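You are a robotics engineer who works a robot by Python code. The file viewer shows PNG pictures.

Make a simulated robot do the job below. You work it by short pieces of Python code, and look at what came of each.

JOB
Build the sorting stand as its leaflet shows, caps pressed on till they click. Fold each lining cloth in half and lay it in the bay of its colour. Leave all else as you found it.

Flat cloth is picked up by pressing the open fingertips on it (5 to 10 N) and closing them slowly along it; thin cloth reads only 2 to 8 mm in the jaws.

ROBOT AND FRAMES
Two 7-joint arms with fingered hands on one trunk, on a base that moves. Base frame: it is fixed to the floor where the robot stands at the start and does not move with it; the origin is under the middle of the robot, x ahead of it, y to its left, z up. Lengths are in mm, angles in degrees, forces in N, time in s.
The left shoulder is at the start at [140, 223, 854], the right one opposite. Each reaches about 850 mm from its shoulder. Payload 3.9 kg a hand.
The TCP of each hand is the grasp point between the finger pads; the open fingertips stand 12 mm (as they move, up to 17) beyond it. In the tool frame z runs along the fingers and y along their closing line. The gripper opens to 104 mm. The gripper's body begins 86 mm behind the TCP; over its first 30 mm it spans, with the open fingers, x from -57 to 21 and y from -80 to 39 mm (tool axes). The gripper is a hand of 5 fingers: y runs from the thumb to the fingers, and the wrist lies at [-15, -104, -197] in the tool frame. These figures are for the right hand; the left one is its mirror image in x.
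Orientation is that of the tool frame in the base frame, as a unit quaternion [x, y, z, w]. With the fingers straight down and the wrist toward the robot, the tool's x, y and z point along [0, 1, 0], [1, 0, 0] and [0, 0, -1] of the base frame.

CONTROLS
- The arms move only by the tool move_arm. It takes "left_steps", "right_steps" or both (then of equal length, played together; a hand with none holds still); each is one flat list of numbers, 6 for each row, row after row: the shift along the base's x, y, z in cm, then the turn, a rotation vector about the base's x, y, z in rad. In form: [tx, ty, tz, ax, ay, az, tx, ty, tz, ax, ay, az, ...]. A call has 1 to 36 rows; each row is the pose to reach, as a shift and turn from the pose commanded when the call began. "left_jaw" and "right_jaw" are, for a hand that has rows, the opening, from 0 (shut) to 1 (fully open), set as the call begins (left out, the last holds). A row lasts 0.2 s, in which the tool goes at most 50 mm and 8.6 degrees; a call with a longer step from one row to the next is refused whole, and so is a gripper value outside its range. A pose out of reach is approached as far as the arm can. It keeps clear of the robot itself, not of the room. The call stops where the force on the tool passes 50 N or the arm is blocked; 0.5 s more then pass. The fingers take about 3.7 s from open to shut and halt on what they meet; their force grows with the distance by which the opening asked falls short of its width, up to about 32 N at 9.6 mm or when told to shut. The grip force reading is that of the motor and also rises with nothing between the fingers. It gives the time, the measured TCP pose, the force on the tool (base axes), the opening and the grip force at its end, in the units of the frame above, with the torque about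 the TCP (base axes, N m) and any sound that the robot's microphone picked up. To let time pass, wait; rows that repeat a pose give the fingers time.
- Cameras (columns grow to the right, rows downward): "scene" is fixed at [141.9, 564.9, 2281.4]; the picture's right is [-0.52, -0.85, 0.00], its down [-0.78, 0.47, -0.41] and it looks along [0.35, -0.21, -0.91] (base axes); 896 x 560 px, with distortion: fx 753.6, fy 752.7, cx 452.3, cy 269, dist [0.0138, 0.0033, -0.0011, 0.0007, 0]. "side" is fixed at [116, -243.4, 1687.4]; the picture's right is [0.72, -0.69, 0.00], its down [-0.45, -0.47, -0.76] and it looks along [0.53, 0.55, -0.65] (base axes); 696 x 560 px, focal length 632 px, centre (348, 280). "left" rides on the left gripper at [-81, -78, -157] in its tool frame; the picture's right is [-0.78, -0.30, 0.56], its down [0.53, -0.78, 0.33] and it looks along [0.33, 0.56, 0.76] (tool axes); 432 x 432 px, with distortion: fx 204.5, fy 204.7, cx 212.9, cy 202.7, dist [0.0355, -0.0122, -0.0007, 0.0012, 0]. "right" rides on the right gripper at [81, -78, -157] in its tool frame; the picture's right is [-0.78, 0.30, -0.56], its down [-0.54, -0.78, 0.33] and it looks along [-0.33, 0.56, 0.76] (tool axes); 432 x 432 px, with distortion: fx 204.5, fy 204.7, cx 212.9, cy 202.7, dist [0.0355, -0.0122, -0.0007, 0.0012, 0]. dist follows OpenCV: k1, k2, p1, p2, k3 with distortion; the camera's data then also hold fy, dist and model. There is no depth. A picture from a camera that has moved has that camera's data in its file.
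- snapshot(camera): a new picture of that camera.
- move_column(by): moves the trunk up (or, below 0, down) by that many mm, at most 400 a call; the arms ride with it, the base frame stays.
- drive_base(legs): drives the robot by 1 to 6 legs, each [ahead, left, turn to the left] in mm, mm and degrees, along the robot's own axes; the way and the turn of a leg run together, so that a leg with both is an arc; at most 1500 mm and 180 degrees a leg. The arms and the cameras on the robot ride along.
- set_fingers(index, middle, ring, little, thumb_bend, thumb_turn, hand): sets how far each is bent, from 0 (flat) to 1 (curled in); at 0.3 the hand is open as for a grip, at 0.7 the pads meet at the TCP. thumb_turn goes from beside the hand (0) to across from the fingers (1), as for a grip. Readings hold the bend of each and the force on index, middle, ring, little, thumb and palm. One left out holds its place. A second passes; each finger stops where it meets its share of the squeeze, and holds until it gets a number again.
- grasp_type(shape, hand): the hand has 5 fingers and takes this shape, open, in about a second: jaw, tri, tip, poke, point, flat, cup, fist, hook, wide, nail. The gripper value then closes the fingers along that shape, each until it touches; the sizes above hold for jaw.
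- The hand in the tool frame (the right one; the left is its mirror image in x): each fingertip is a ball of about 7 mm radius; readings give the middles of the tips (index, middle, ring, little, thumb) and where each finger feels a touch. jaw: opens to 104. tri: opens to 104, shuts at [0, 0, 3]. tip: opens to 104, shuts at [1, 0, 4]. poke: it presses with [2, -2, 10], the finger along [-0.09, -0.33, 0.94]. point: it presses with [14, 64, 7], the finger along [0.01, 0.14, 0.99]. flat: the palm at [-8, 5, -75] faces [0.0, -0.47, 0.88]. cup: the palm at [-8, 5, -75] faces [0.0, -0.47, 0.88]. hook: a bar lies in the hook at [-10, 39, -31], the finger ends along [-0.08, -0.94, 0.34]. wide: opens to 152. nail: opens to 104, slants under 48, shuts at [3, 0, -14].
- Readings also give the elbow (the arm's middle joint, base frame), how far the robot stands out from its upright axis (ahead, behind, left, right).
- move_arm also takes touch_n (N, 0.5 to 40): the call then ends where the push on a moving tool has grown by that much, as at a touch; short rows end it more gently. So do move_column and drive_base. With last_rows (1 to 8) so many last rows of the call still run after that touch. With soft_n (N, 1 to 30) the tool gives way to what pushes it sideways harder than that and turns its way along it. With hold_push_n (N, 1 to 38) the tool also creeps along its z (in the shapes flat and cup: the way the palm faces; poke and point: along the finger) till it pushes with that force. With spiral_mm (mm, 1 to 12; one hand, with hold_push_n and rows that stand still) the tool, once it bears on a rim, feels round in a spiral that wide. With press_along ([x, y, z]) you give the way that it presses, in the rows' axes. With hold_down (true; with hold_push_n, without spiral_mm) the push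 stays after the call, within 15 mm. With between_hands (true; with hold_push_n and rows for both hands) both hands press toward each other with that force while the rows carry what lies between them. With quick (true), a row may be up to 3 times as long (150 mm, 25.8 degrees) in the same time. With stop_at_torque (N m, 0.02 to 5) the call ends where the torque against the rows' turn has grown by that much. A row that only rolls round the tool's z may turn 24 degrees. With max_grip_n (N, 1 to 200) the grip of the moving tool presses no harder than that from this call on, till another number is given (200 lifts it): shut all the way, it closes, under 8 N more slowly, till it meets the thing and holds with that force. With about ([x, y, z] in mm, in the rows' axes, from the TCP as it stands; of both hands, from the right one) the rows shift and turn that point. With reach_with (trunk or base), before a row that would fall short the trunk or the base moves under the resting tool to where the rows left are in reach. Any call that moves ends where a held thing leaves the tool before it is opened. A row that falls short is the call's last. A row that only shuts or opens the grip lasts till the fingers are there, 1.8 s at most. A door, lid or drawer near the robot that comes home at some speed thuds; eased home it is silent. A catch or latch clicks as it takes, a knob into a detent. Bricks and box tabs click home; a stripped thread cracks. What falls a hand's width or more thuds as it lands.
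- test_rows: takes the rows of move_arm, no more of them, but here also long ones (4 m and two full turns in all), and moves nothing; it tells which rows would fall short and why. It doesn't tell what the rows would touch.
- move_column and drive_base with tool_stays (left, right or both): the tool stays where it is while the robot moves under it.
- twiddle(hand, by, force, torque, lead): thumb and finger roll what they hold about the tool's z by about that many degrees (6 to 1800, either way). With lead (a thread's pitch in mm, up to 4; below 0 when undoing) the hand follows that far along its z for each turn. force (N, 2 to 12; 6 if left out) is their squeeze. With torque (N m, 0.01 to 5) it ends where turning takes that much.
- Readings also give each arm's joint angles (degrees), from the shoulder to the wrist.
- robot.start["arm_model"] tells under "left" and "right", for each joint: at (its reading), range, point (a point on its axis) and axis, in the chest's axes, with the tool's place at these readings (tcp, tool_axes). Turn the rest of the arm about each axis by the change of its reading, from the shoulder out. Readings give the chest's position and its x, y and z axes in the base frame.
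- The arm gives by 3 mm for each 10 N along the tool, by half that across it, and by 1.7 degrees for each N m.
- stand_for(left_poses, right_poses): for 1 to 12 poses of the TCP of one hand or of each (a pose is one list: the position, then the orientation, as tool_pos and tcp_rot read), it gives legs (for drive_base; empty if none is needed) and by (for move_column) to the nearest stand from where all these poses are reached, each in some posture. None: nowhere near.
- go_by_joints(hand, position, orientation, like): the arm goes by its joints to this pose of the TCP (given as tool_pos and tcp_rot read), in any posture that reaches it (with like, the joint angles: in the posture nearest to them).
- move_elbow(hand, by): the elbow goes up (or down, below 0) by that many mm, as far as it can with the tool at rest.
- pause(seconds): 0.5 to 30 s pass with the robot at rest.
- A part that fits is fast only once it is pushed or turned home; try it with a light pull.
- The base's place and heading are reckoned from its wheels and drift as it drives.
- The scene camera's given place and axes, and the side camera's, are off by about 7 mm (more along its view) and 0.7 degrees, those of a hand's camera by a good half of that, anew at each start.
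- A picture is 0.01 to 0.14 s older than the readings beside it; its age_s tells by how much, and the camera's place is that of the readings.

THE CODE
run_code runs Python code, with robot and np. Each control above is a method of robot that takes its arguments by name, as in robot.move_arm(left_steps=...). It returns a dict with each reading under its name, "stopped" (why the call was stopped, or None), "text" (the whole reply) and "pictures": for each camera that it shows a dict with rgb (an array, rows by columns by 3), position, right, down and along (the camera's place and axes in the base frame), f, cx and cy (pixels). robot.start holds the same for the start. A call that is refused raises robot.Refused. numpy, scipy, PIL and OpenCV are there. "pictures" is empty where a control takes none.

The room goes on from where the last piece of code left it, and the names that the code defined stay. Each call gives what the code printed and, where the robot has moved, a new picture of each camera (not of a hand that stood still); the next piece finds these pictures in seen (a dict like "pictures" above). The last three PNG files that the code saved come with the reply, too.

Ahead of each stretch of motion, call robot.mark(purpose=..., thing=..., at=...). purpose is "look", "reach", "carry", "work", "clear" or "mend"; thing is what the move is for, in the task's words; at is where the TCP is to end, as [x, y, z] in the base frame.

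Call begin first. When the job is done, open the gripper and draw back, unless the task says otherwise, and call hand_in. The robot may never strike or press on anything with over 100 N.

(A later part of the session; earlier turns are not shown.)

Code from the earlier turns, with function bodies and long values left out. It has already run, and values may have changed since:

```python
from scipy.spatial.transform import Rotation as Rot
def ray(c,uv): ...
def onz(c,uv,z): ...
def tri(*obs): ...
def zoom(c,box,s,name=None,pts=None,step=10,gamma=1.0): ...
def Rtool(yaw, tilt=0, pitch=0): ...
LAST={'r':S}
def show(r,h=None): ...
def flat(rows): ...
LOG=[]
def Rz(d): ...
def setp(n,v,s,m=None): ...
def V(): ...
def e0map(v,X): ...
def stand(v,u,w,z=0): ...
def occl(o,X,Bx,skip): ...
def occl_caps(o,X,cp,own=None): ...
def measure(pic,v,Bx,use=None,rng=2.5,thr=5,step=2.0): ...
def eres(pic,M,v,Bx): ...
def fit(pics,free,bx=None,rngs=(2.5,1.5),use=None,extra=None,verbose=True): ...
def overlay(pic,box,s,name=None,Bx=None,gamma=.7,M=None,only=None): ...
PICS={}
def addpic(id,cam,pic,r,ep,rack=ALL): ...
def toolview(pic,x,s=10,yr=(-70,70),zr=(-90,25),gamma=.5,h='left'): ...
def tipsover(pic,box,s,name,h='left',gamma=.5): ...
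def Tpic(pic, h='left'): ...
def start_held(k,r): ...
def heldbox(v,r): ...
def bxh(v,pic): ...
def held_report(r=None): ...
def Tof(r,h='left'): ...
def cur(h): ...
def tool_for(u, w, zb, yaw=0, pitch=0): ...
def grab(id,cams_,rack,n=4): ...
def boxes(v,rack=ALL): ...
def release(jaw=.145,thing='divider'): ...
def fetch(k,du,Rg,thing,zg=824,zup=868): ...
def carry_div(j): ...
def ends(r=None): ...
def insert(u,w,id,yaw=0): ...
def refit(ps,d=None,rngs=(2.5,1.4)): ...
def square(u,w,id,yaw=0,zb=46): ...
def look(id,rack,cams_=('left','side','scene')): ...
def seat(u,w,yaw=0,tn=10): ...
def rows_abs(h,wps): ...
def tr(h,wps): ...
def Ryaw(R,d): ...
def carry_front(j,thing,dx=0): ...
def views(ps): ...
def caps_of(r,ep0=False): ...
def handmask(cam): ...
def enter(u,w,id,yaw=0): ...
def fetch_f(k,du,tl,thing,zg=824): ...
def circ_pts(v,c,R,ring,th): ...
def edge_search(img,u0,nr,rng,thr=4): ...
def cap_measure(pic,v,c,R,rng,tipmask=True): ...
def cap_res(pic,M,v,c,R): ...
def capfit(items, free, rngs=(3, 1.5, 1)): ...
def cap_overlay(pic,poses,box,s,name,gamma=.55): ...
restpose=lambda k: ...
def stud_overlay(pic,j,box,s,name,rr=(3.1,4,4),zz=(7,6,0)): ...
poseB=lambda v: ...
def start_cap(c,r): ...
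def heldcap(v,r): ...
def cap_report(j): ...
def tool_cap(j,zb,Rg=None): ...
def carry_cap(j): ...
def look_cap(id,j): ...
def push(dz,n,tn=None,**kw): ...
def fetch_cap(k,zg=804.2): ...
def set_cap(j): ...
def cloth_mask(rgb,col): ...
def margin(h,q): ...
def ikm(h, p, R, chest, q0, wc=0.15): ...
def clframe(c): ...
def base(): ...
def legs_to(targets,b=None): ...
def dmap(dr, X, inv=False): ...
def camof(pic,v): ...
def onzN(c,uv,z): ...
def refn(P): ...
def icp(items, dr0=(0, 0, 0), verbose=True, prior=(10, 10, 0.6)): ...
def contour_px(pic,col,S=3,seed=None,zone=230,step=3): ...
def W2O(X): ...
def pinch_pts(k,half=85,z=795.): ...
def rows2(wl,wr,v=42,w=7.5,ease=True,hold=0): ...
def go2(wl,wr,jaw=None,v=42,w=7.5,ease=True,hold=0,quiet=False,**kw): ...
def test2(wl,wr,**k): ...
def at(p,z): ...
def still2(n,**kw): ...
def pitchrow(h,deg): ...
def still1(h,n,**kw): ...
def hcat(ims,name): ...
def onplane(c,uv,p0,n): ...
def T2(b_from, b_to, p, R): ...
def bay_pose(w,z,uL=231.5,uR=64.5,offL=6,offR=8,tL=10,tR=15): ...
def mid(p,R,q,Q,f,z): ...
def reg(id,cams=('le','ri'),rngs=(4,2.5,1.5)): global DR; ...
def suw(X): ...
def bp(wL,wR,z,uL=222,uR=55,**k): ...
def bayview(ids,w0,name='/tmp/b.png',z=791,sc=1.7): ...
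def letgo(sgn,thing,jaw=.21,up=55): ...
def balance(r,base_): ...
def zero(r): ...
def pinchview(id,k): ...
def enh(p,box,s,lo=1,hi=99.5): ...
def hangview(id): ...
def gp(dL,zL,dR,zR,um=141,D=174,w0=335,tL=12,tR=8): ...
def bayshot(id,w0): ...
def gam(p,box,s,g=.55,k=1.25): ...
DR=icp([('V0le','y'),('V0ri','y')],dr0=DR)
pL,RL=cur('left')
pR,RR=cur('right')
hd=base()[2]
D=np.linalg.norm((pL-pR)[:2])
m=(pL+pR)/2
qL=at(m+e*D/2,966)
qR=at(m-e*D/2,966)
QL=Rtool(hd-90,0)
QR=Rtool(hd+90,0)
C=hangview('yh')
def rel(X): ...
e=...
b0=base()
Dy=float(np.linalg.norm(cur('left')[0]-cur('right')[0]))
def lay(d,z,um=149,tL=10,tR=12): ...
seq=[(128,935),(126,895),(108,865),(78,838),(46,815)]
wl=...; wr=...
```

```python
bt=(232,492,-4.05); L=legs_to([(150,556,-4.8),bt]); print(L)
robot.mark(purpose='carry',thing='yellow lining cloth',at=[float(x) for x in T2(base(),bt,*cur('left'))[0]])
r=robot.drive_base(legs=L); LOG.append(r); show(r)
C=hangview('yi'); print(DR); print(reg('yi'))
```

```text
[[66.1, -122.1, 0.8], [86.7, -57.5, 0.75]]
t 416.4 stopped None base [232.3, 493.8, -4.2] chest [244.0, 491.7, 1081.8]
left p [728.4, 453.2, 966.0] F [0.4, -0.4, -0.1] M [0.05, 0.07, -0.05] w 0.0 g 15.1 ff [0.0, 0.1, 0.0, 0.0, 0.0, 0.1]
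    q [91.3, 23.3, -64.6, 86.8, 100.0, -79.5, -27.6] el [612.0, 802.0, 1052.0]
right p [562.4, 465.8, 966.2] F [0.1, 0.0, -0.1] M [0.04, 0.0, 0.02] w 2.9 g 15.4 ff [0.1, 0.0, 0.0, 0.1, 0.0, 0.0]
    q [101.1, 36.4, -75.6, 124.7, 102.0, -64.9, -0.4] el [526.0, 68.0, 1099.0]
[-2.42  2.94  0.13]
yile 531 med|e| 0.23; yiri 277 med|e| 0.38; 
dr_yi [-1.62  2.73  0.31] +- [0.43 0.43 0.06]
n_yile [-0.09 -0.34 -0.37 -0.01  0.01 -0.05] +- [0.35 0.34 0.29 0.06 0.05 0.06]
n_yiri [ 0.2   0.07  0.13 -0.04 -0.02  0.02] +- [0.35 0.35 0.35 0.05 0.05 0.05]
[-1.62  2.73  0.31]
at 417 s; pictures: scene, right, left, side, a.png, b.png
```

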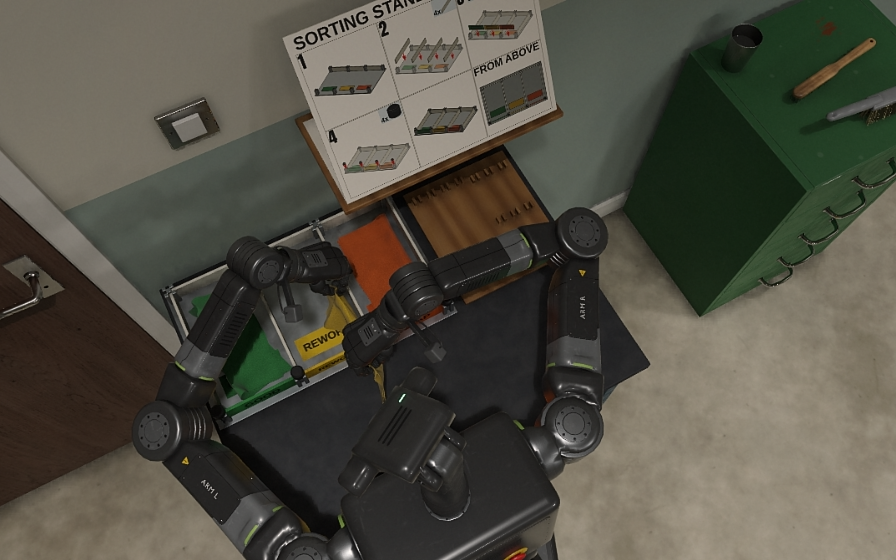

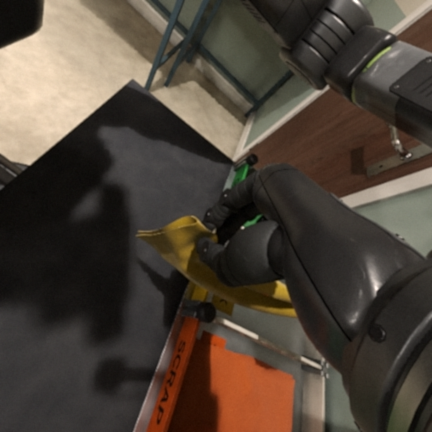

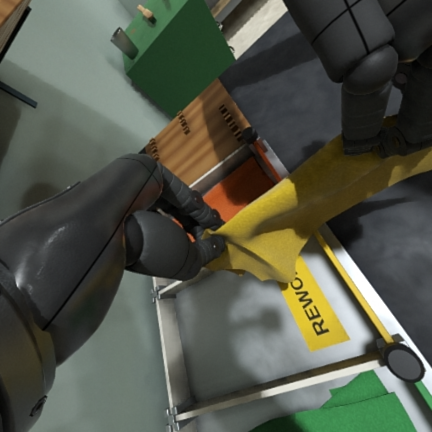

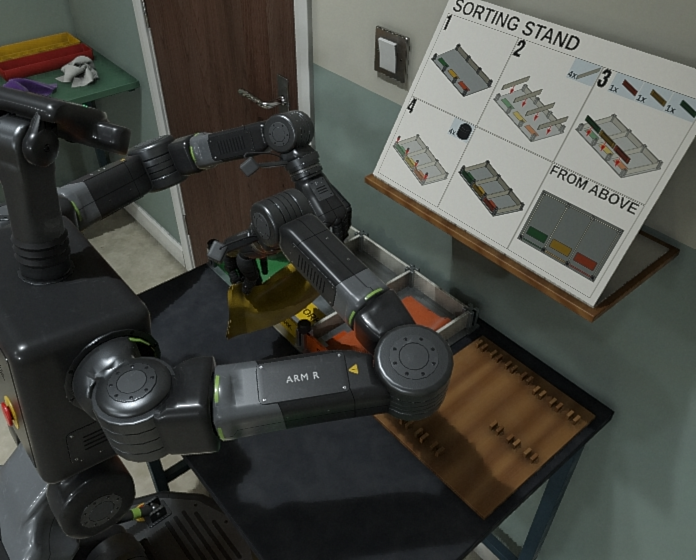

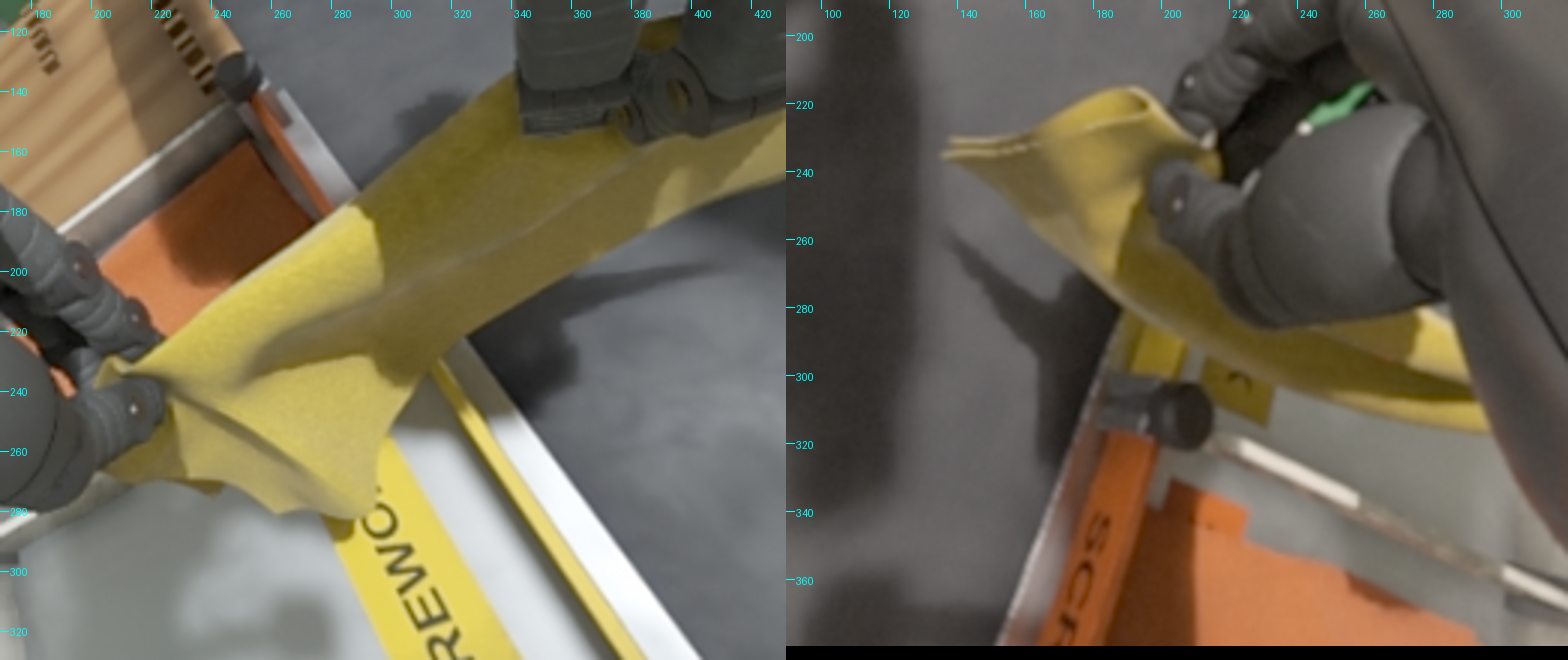

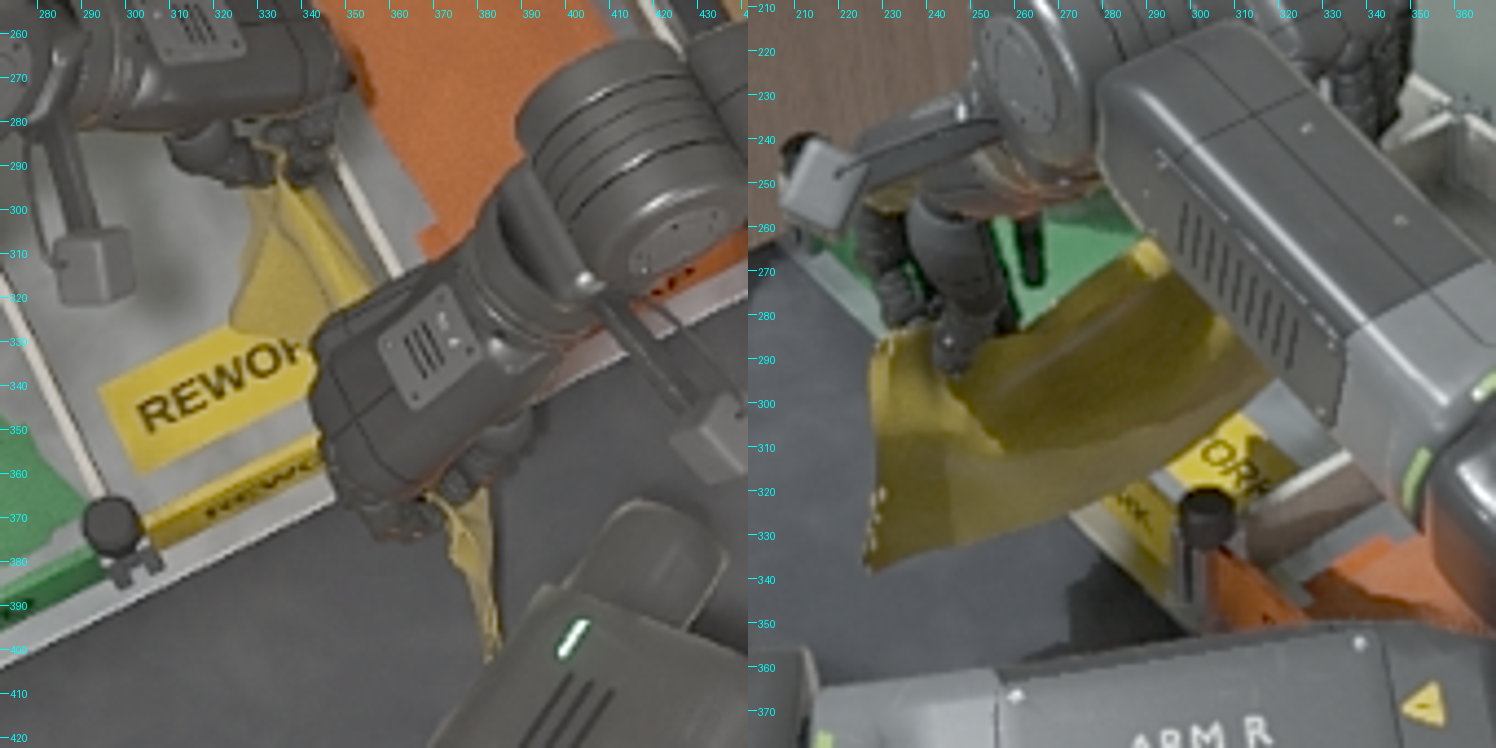

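```python
v=V(); C={k:camof(PICS['yi'+k],v) for k in ('le','ri','sc','si')}
def relL(X):
    X=W2O(X); m=cur('left')[0]; return np.round((X-m)@Rz(base()[2]),1)
for uv in [(241.5,274),(262,281),(292,283),(204,267),(303,245)]:
    print(uv,[relL(onz(C['le'],np.array(uv,float),966-dz)) for dz in (60,75,90,100,110)])
hcat([zoom(PICS['yile']['pic'],(180,200,320,310),7,None,step=10,gamma=.8),zoom(PICS['yisc']['pic'],(305,270,375,340),11,None,step=10,gamma=.7)],'/tmp/a.png')
```

```text
(241.5, 274) [array([ 14.4,  23.5, -60. ]), array([ 20.8,  19.7, -75. ]), array([ 27.2,  15.9, -90. ]), array([  31.5,   13.3, -100. ]), array([  35.7,   10.8, -110. ])]
(262, 281) [array([ -3.6,  38.5, -60. ]), array([  1.5,  35.7, -75. ]), array([  6.6,  32.9, -90. ]), array([  10. ,   31.1, -100. ]), array([  13.4,   29.3, -110. ])]
(292, 283) [array([-29.6,  50.9, -60. ]), array([-26.3,  49. , -75. ]), array([-23. ,  47.1, -90. ]), array([ -20.9,   45.9, -100. ]), array([ -18.7,   44.6, -110. ])]
(204, 267) [array([ 57.4,  -3.8, -60. ]), array([ 66.8,  -9.5, -75. ]), array([ 76.3, -15.3, -90. ]), array([  82.6,  -19.2, -100. ]), array([  88.9,  -23. , -110. ])]
(303, 245) [array([-55.8,  25.3, -60. ]), array([-54.4,  21.6, -75. ]), array([-53. ,  17.9, -90. ]), array([ -52.1,   15.5, -100. ]), array([ -51.1,   13. , -110. ])]
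at 417 s; pictures: a.png
```

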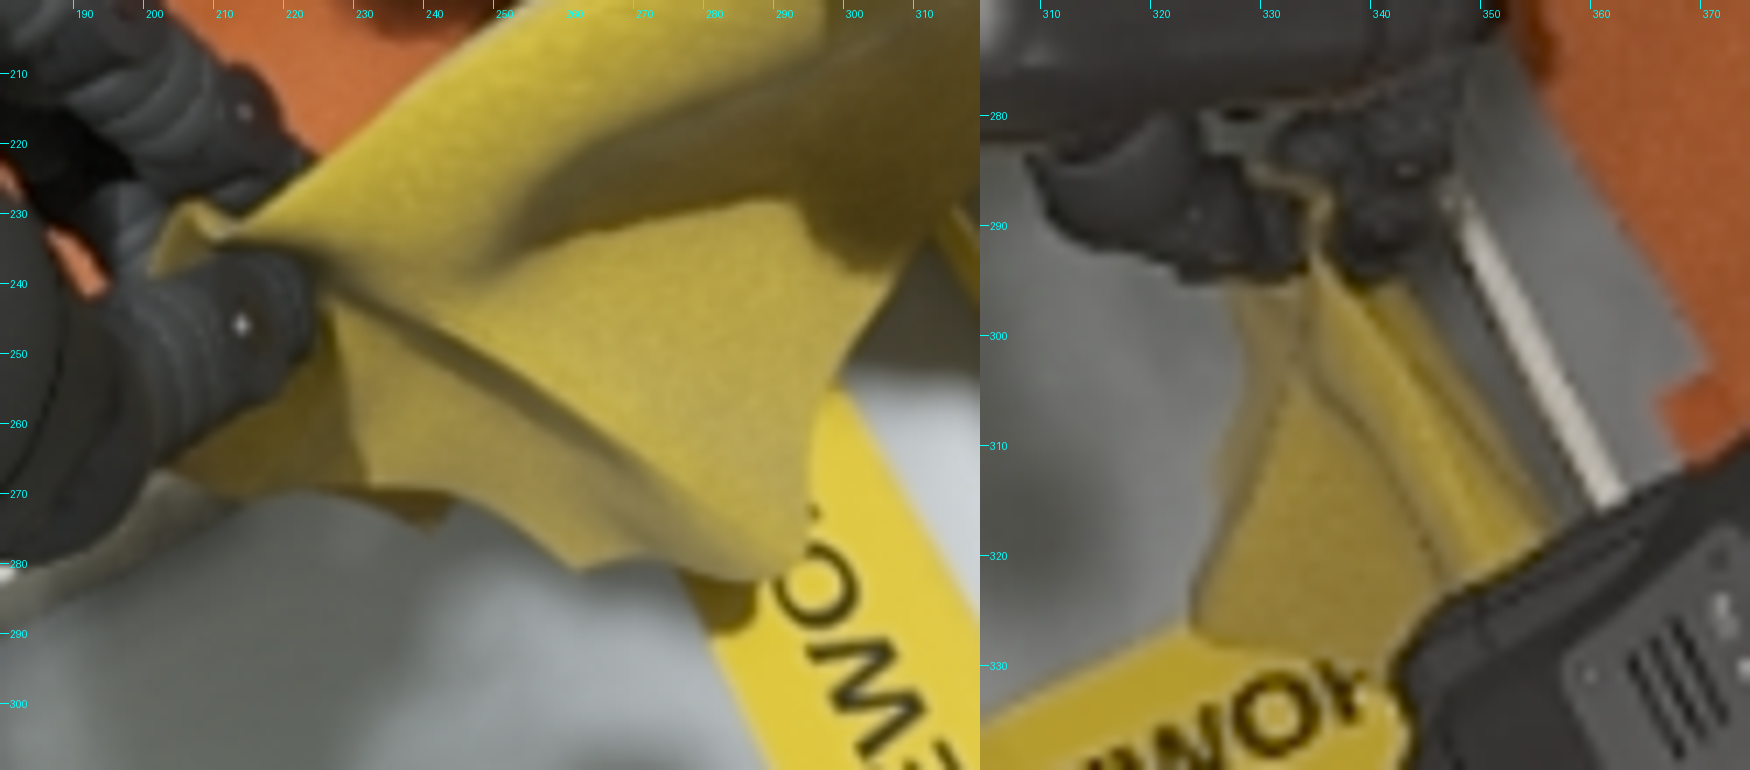

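```python
def lay(dL,dR,z,um=149,tL=16,tR=7,dy=-14,D=None):
    a,b=gp(dL,z,dR,z,um=um,D=D or Dy,w0=169,tL=tL,tR=tR)
    return (a[0],Rot.from_euler('z',dy,degrees=True)*a[1]),b
seq=[(116,122,935),(116,122,896),(102,106,868),(74,76,838),(42,42,815)]
W=[lay(*s) for s in seq]
for a,b in W: print(a[0].round(0),b[0].round(0),'wristL',(a[0]+a[1].apply([15,-104,-197])).round(0),'wristR',(b[0]+b[1].apply([-15,-104,-197])).round(0))
t=test2([w[0] for w in W],[w[1] for w in W])
W2=[lay(*s,dy=-28,tL=20) for s in seq]
t=test2([w[0] for w in W2],[w[1] for w in W2])
```

```text
[898. 525. 935.] [732. 544. 935.] wristL [ 892.  637. 1129.] wristR [ 715.  441. 1132.]
[898. 525. 896.] [732. 544. 896.] wristL [ 892.  637. 1090.] wristR [ 715.  441. 1093.]
[897. 511. 868.] [731. 528. 868.] wristL [ 891.  623. 1062.] wristR [ 714.  425. 1065.]
[895. 484. 838.] [728. 498. 838.] wristL [ 889.  595. 1032.] wristR [ 712.  395. 1035.]
[892. 452. 815.] [726. 464. 815.] wristL [ 887.  563. 1009.] wristR [ 709.  361. 1012.]
10 rows: every row is in reach
left fingertips at the last pose, as now bent (base frame): [[884.0, 449.0, 807.0], [902.0, 443.0, 815.0], [918.0, 443.0, 822.0], [928.0, 438.0, 838.0], [894.0, 458.0, 813.0]]
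right fingertips at the last pose, as now bent (base frame): [[721.0, 475.0, 810.0], [737.0, 467.0, 812.0], [754.0, 464.0, 818.0], [768.0, 464.0, 832.0], [724.0, 460.0, 813.0]]
11 rows: every row is in reach
left fingertips at the last pose, as now bent (base frame): [[884.0, 451.0, 807.0], [900.0, 441.0, 816.0], [915.0, 438.0, 824.0], [922.0, 431.0, 841.0], [896.0, 458.0, 812.0]]
right fingertips at the last pose, as now bent (base frame): [[721.0, 475.0, 810.0], [737.0, 467.0, 812.0], [754.0, 464.0, 818.0], [768.0, 464.0, 832.0], [724.0, 460.0, 813.0]]
at 417 s; pictures: scene, side
```

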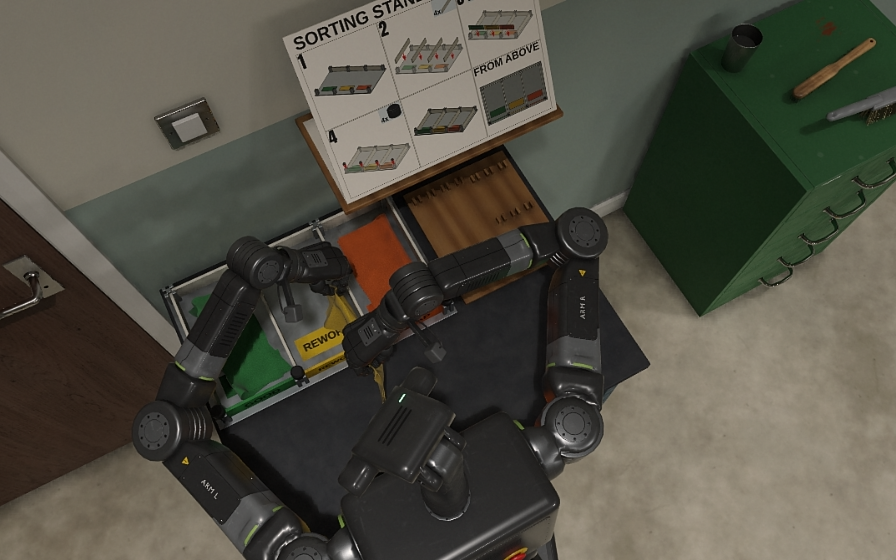

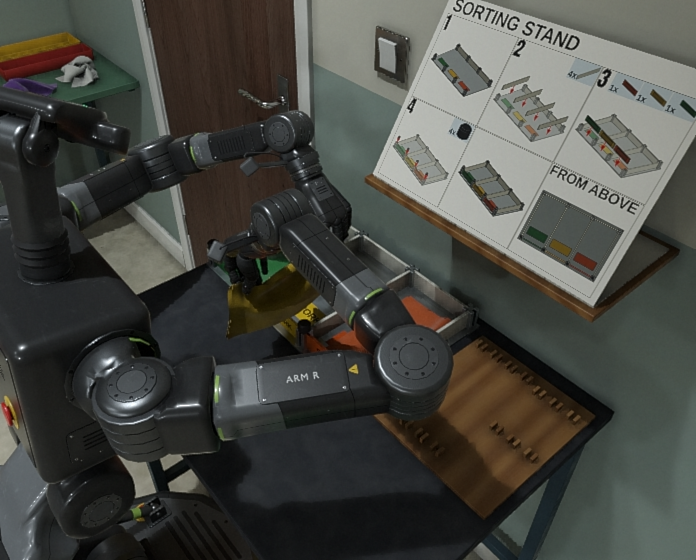

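```python
(qL,QL),(qR,QR)=lay(116,122,942,tL=17,tR=9,dy=-18)
pL,RL=cur('left'); pR,RR=cur('right')
wl=[mid(pL,RL,qL,QL,.75,962),(qL,QL)]; wr=[mid(pR,RR,qR,QR,.75,962),(qR,QR)]
robot.mark(purpose='carry',thing='yellow lining cloth',at=[float(x) for x in qL])
r=go2(wl,wr,v=24)
C=hangview('yj'); print(reg('yj')); print(suw(dmap(DR,cur('left')[0])),suw(dmap(DR,cur('right')[0])))
```

```text
t 419.3 stopped None base [232.3, 493.8, -4.2] chest [245.8, 492.2, 1080.9]
left p [898.5, 526.4, 942.0] F [-0.1, -0.7, -0.3] M [0.1, -0.01, -0.02] w 0.0 g 15.1 ff [0.1, 0.0, 0.1, 0.1, 0.0, 0.0]
    q [93.6, 14.3, -59.2, 41.2, 99.8, -86.8, -87.5] el [623.0, 752.0, 1063.0]
right p [731.9, 544.6, 941.6] F [-0.1, -0.2, -0.2] M [0.06, -0.03, 0.01] w 2.9 g 15.5 ff [0.0, 0.1, 0.1, 0.0, 0.1, 0.1]
    q [98.6, 16.1, -79.5, 89.2, 94.1, -63.0, -20.5] el [580.0, 171.0, 1085.0]
    left joints allow a turn about the tool's z of : [10.0, -100.0]
    right joints allow a turn about the tool's z of : [180.0, -100.0]
yjle 327 med|e| 0.19; yjri 507 med|e| 0.26; 
dr_yj [-0.66  2.29  0.32] +- [0.38 0.4  0.05]
n_yjle [-0.08 -0.26  0.11 -0.08 -0.   -0.02] +- [0.27 0.34 0.29 0.06 0.05 0.05]
n_yjri [ 0.07 -0.08  0.31 -0.06  0.01  0.06] +- [0.33 0.33 0.29 0.05 0.05 0.05]
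[-0.66  2.29  0.32]
[234.11 285.66 942.  ] [ 66.62 291.49 941.6 ]
at 420 s; pictures: scene, right, left, side, a.png, b.png
```

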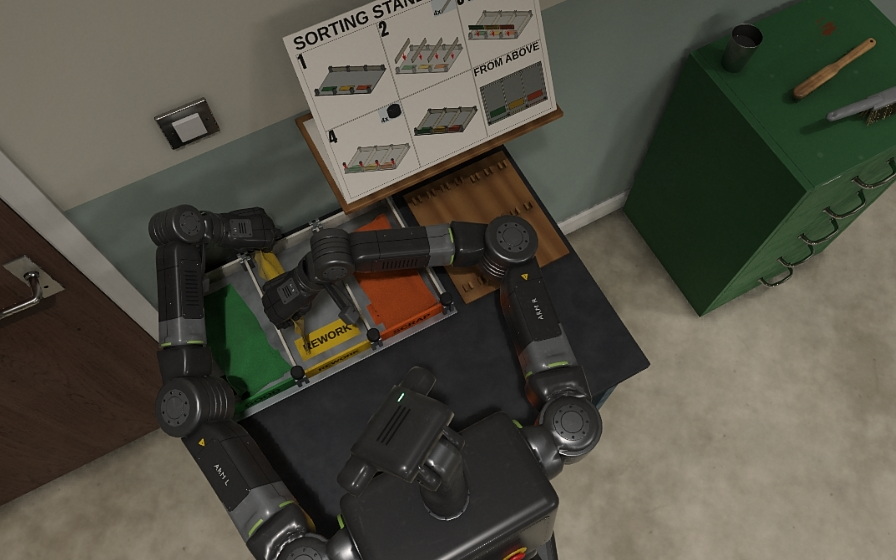

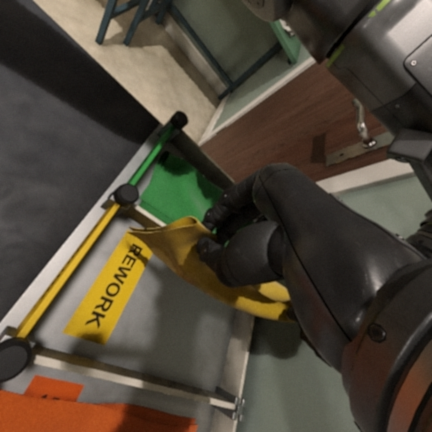

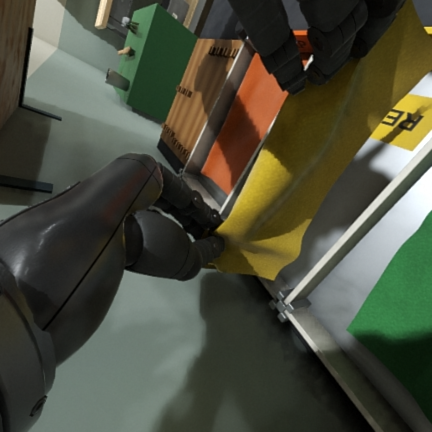

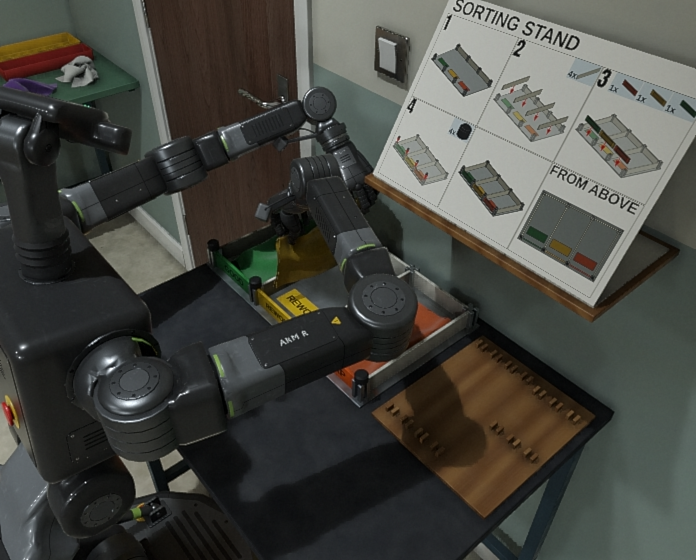

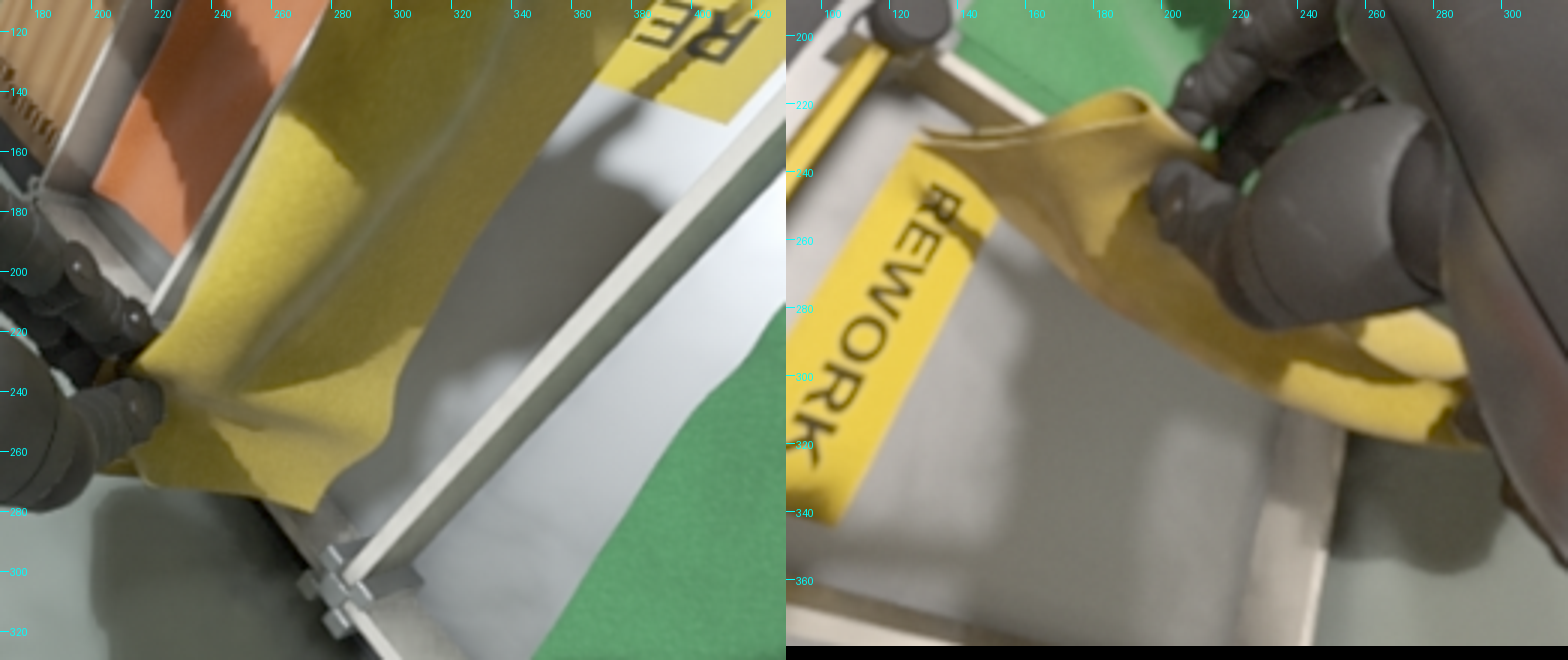

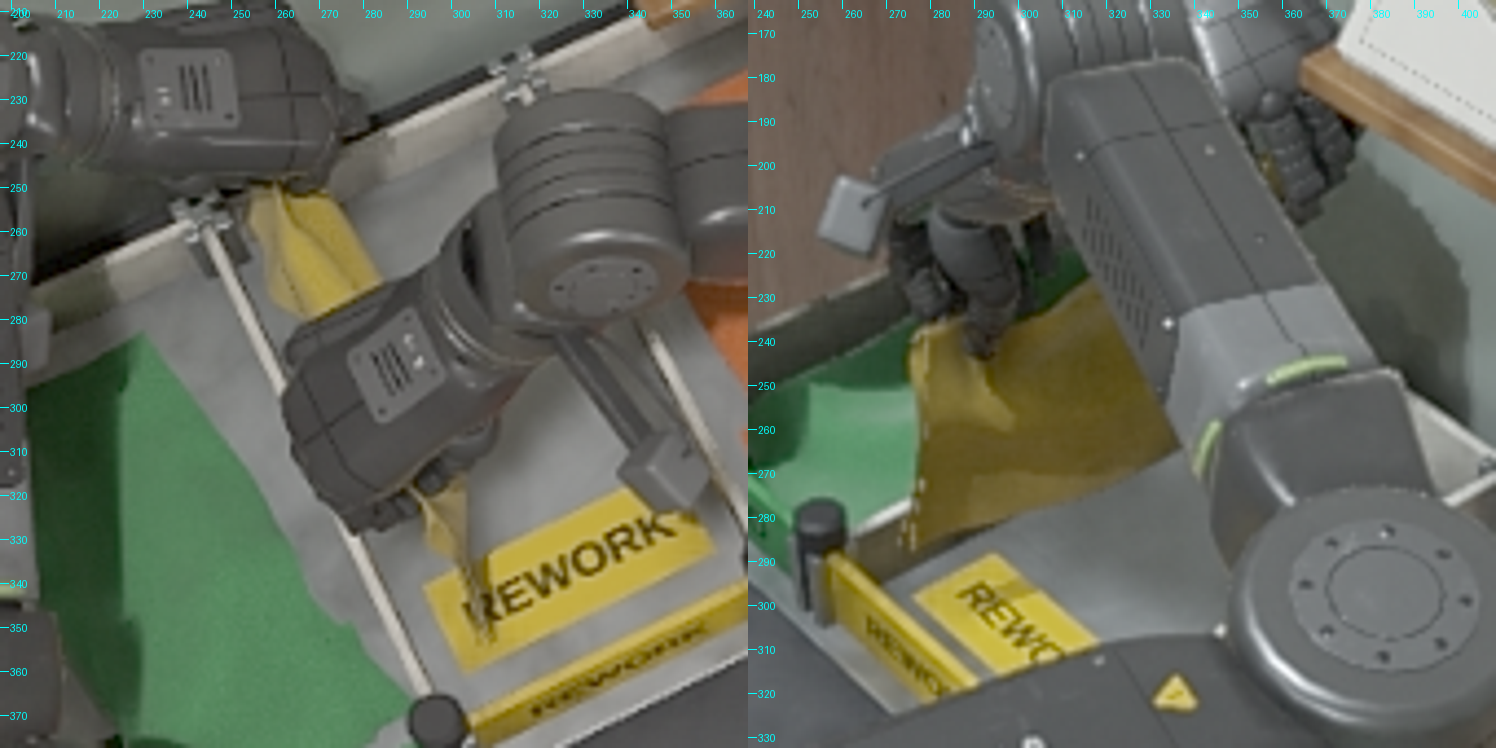

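```python
v=V(); C={k:camof(PICS['yj'+k],v) for k in ('le','ri','sc','si')}
for nm,obs in dict(near=[('ri',(127,230)),('sc',(307,353)),('si',(275.5,287))],flare=[('le',(297,252)),('sc',(258.5,275))],c=[('le',(274,280)),('sc',(253.5,256))]).items():
    X,e=tri(*[(C[k],np.array(uv,float)) for k,uv in obs]); print(nm,suw(X).round(1),e)
for k,uv in [('le',(274,280)),('le',(216,268)),('le',(205,267)),('le',(325,190)),('le',(360,145)),('ri',(292,321))]:
    print(k,uv,[suw(onz(C[k],np.array(uv,float),z)).round(0) for z in (900,870,855,845,835)])
hcat([zoom(PICS['yjle']['pic'],(180,200,320,310),7,None,step=10,gamma=.8),zoom(PICS['yjsc']['pic'],(235,230,305,300),11,None,step=10,gamma=.7)],'/tmp/a.png')
```

```text
near [ 26.9 298.  835.7] [array([2. , 0.5]), array([0.8, 0.8]), array([-0.1, -0.1])]
flare [219.2 318.7 862.3] [array([-0.8,  0.3]), array([0. , 0.4])]
c [272.6 311.7 843.6] [array([-1.7,  1.5]), array([0.6, 1.1])]
le (274, 280) [array([238., 333., 900.]), array([255., 322., 870.]), array([263., 316., 855.]), array([269., 313., 845.]), array([274., 309., 835.])]
le (216, 268) [array([287., 276., 900.]), array([313., 254., 870.]), array([325., 243., 855.]), array([334., 236., 845.]), array([343., 228., 835.])]
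le (205, 267) [array([301., 261., 900.]), array([329., 237., 870.]), array([343., 225., 855.]), array([353., 216., 845.]), array([362., 208., 835.])]
le (325, 190) [array([153., 320., 900.]), array([154., 306., 870.]), array([155., 299., 855.]), array([156., 295., 845.]), array([156., 290., 835.])]
le (360, 145) [array([116., 319., 900.]), array([110., 306., 870.]), array([108., 299., 855.]), array([106., 294., 845.]), array([104., 290., 835.])]
ri (292, 321) [array([293., 288., 900.]), array([345., 300., 870.]), array([371., 306., 855.]), array([389., 310., 845.]), array([406., 313., 835.])]
at 420 s; pictures: a.png
```

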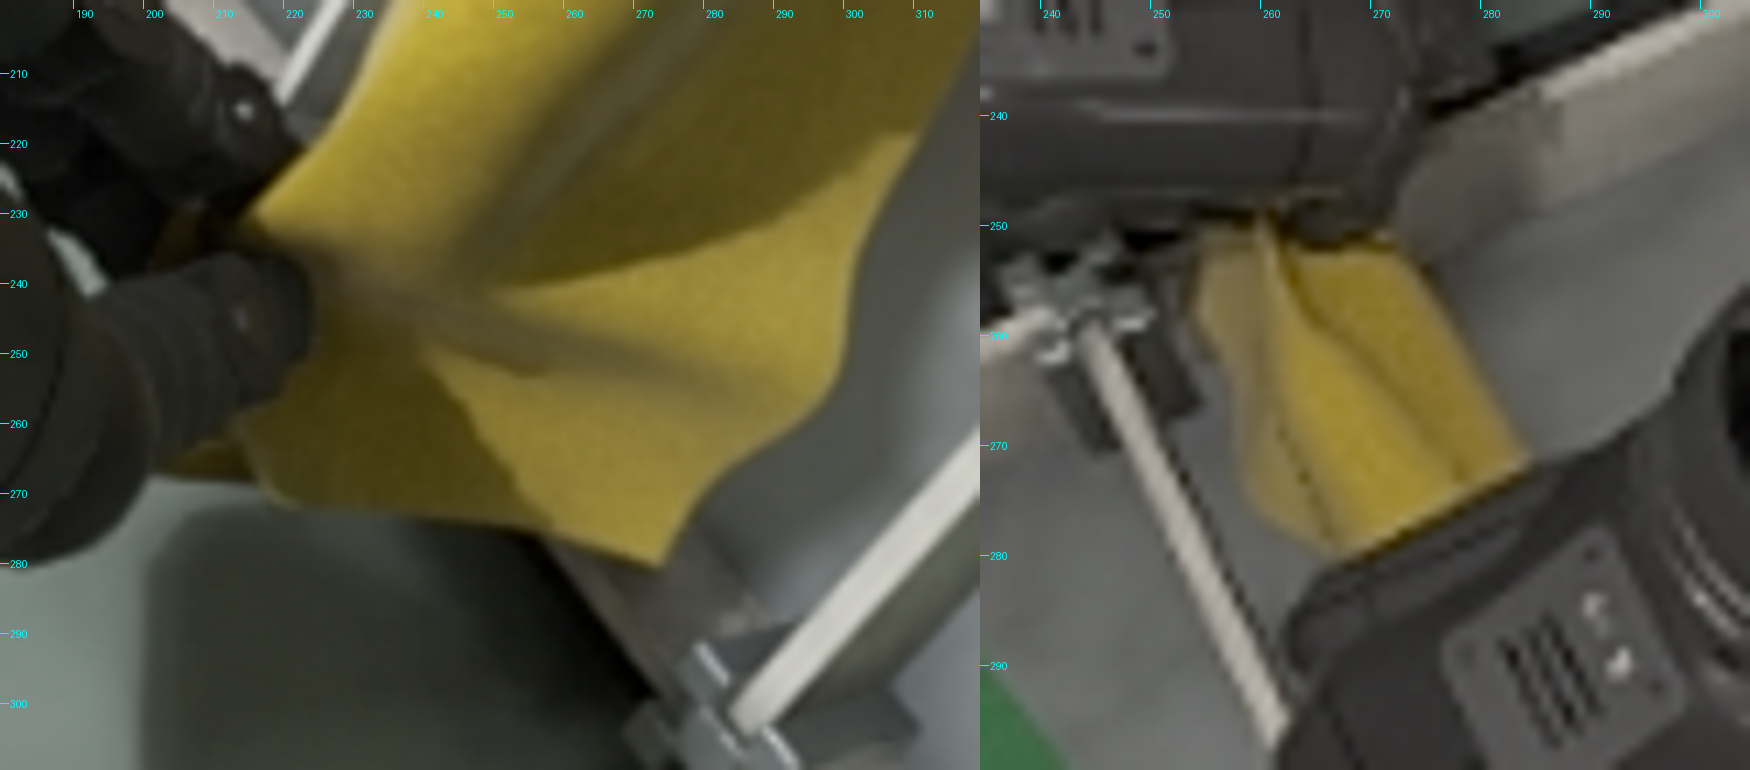

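```python
seq=[(118,127,908),(117,126,893),(102,108,866),(74,77,838),(46,45,815)]
W=[lay(*s,um=142.5,tL=17,tR=9,dy=-18) for s in seq]
wl=[w[0] for w in W]; wr=[w[1] for w in W]
t=test2(wl,wr,v=13)
assert 'every row' in t['text']
robot.mark(purpose='carry',thing='yellow lining cloth',at=[float(x) for x in wl[-1][0]])
r=go2(wl,wr,v=13)
bayshot('yk',166)
```

```text
15 rows: every row is in reach
left fingertips at the last pose, as now bent (base frame): [[876.0, 454.0, 807.0], [893.0, 447.0, 815.0], [910.0, 445.0, 823.0], [919.0, 439.0, 839.0], [887.0, 462.0, 812.0]]
right fingertips at the last pose, as now bent (base frame): [[713.0, 478.0, 810.0], [730.0, 470.0, 813.0], [747.0, 467.0, 819.0], [760.0, 467.0, 834.0], [717.0, 463.0, 814.0]]
t 423.2 stopped None base [232.3, 493.8, -4.2] chest [244.9, 491.3, 1082.0]
left p [884.7, 455.6, 814.5] F [-0.2, -0.9, 0.2] M [0.15, 0.02, -0.04] w 0.0 g 14.6 ff [0.0, 0.0, 0.0, 0.0, 0.1, 0.0]
    q [82.1, 7.8, -62.4, 40.5, 96.1, -73.7, -90.3] el [616.0, 715.0, 999.0]
right p [718.1, 466.9, 814.9] F [0.3, 0.1, 0.1] M [0.02, -0.01, 0.02] w 2.9 g 14.5 ff [0.1, 0.0, 0.0, 0.0, 0.1, 0.0]
    q [86.2, 29.8, -86.4, 98.5, 87.4, -52.1, -27.3] el [543.0, 100.0, 1020.0]
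    left joints allow a turn about the tool's z of : [10.0, -100.0]
    right joints allow a turn about the tool's z of : [180.0, -150.0]
at 423 s; pictures: scene, right, left, side, b.png, a.png
```

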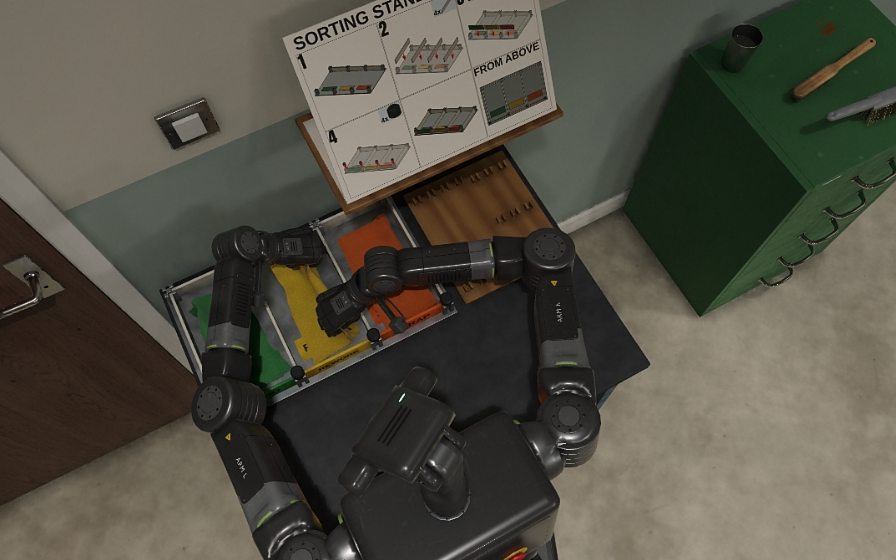

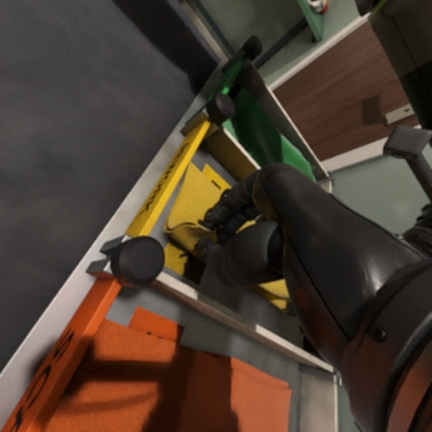

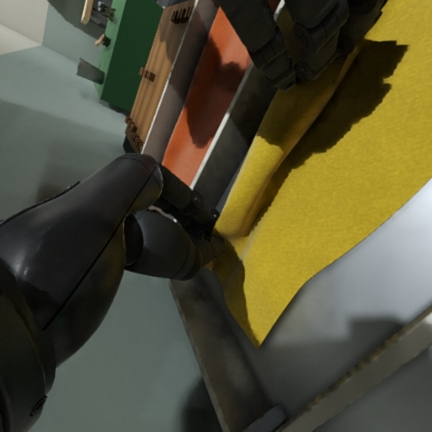

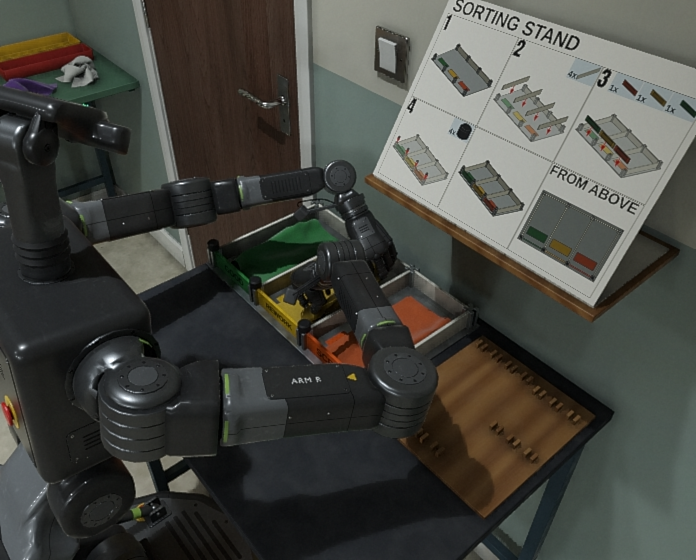

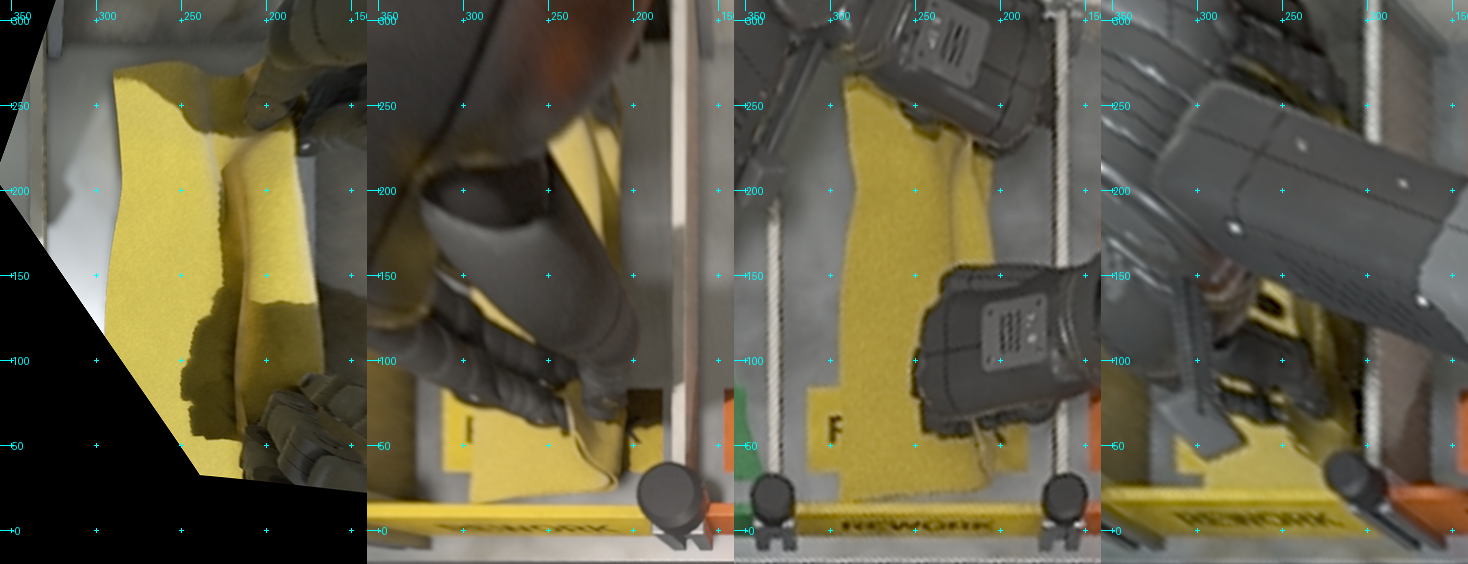

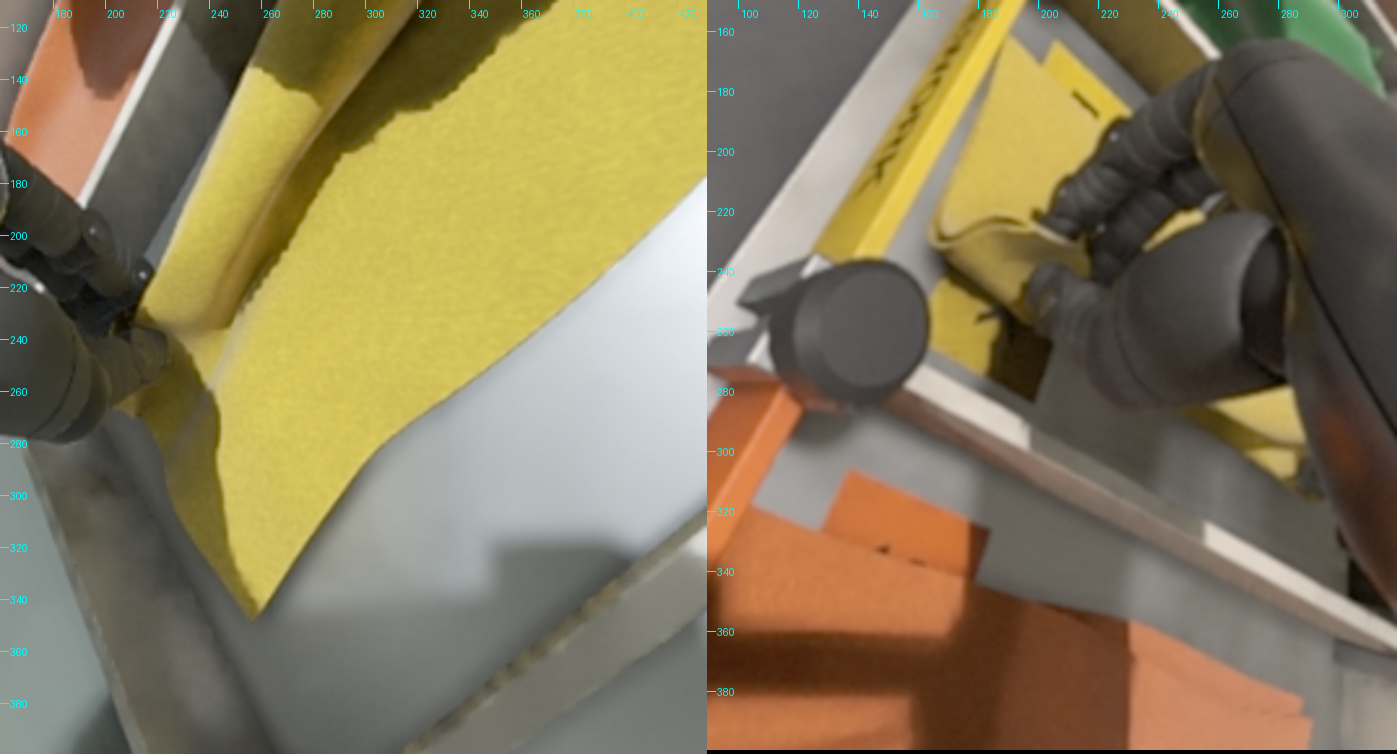

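```python
v=V(); C={k:camof(PICS['yk'+k],v) for k in ('le','ri','sc','si')}
def totool(h,c,uv,x):
    p,R=cur(h); o=R.inv().apply(W2O(c['position'])-p); d=R.inv().apply(Rz(-DR[2])@ray(c,np.array(uv,float)))
    return np.round(o+d*(x-o[0])/d[0],1)
for uv in [(197,243),(197,252),(201,260),(210,268),(217,278),(230,285),(250,285),(275,279)]:
    print('R thumb',uv,totool('right',C['ri'],uv,3),totool('right',C['ri'],uv,0))
for nm,obs in dict(corner=[('ri',(190,161)),('sc',(306,365))],).items():
    pass
for uv,z in [((190,161),791),((165,228),795)]: print(suw(onz(C['ri'],np.array(uv,float),z)).round(0))
print(suw(onz(C['le'],np.array([258,347.]),791)).round(0))
print(LAST['r']['right_fingertips'],LAST['r']['left_fingertips'])
print(suw(dmap(DR,cur('left')[0])),suw(dmap(DR,cur('right')[0])))
```

```text
R thumb (197, 243) [ 3.  -0.3 12.4] [ 0.   2.8 19.5]
R thumb (197, 252) [  3.  -11.1   4.9] [ 0.  -8.4 11.7]
R thumb (201, 260) [  3.  -20.6  -8.5] [  0.  -18.3  -2.3]
R thumb (210, 268) [  3.  -29.3 -27.4] [  0.  -27.5 -21.9]
R thumb (217, 278) [  3.  -37.5 -40.6] [  0.  -36.  -35.7]
R thumb (230, 285) [  3.  -42.6 -56.8] [  0.  -41.3 -52.5]
R thumb (250, 285) [  3.  -43.1 -74. ] [  0.  -41.8 -70.5]
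R thumb (275, 279) [  3.  -40.7 -90.3] [  0.  -39.3 -87.4]
[ 16. 296. 791.]
[ 24. 210. 795.]
[269. 290. 791.]
[[6.7, 9.8, 4.2], [-10.4, 3.9, 3.7], [-28.6, 2.2, 0.0], [-43.1, 2.9, -12.1], [1.7, -4.0, 1.2]] [[-8.8, 5.1, 5.2], [11.5, 4.0, 2.9], [28.1, 0.3, 0.2], [43.5, 2.9, -12.0], [-0.7, -7.7, 1.7]]
[225.58 214.03 814.5 ] [ 58.6  212.98 814.9 ]
at 423 s; pictures: none, as the robot has not moved
```

```python
a,b=lay(36,32,821,um=142.5,tL=17,tR=9,dy=-18)
robot.mark(purpose='carry',thing='yellow lining cloth',at=[float(x) for x in a[0]])
r=go2([a],[b],v=6)
bayshot('yl',166)
```

```text
t 424.3 stopped None base [232.3, 493.8, -4.2] chest [245.0, 491.3, 1081.9]
left p [884.8, 446.6, 820.9] F [0.4, -0.3, -0.4] M [0.05, 0.05, -0.05] w 0.0 g 15.2 ff [0.0, 0.0, 0.0, 0.0, 0.0, 0.1]
    q [82.8, 6.7, -62.3, 40.2, 95.6, -73.5, -88.8] el [617.0, 709.0, 1002.0]
right p [718.4, 455.2, 821.3] F [0.4, 0.2, -0.2] M [0.0, 0.04, 0.03] w 2.9 g 15.1 ff [0.0, 0.1, 0.0, 0.1, 0.0, 0.0]
    q [86.6, 31.6, -85.6, 99.3, 88.7, -52.9, -28.5] el [538.0, 92.0, 1023.0]
    left joints allow a turn about the tool's z of : [10.0, -110.0]
    right joints allow a turn about the tool's z of : [180.0, -150.0]
at 424 s; pictures: scene, right, left, side, b.png, a.png
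```

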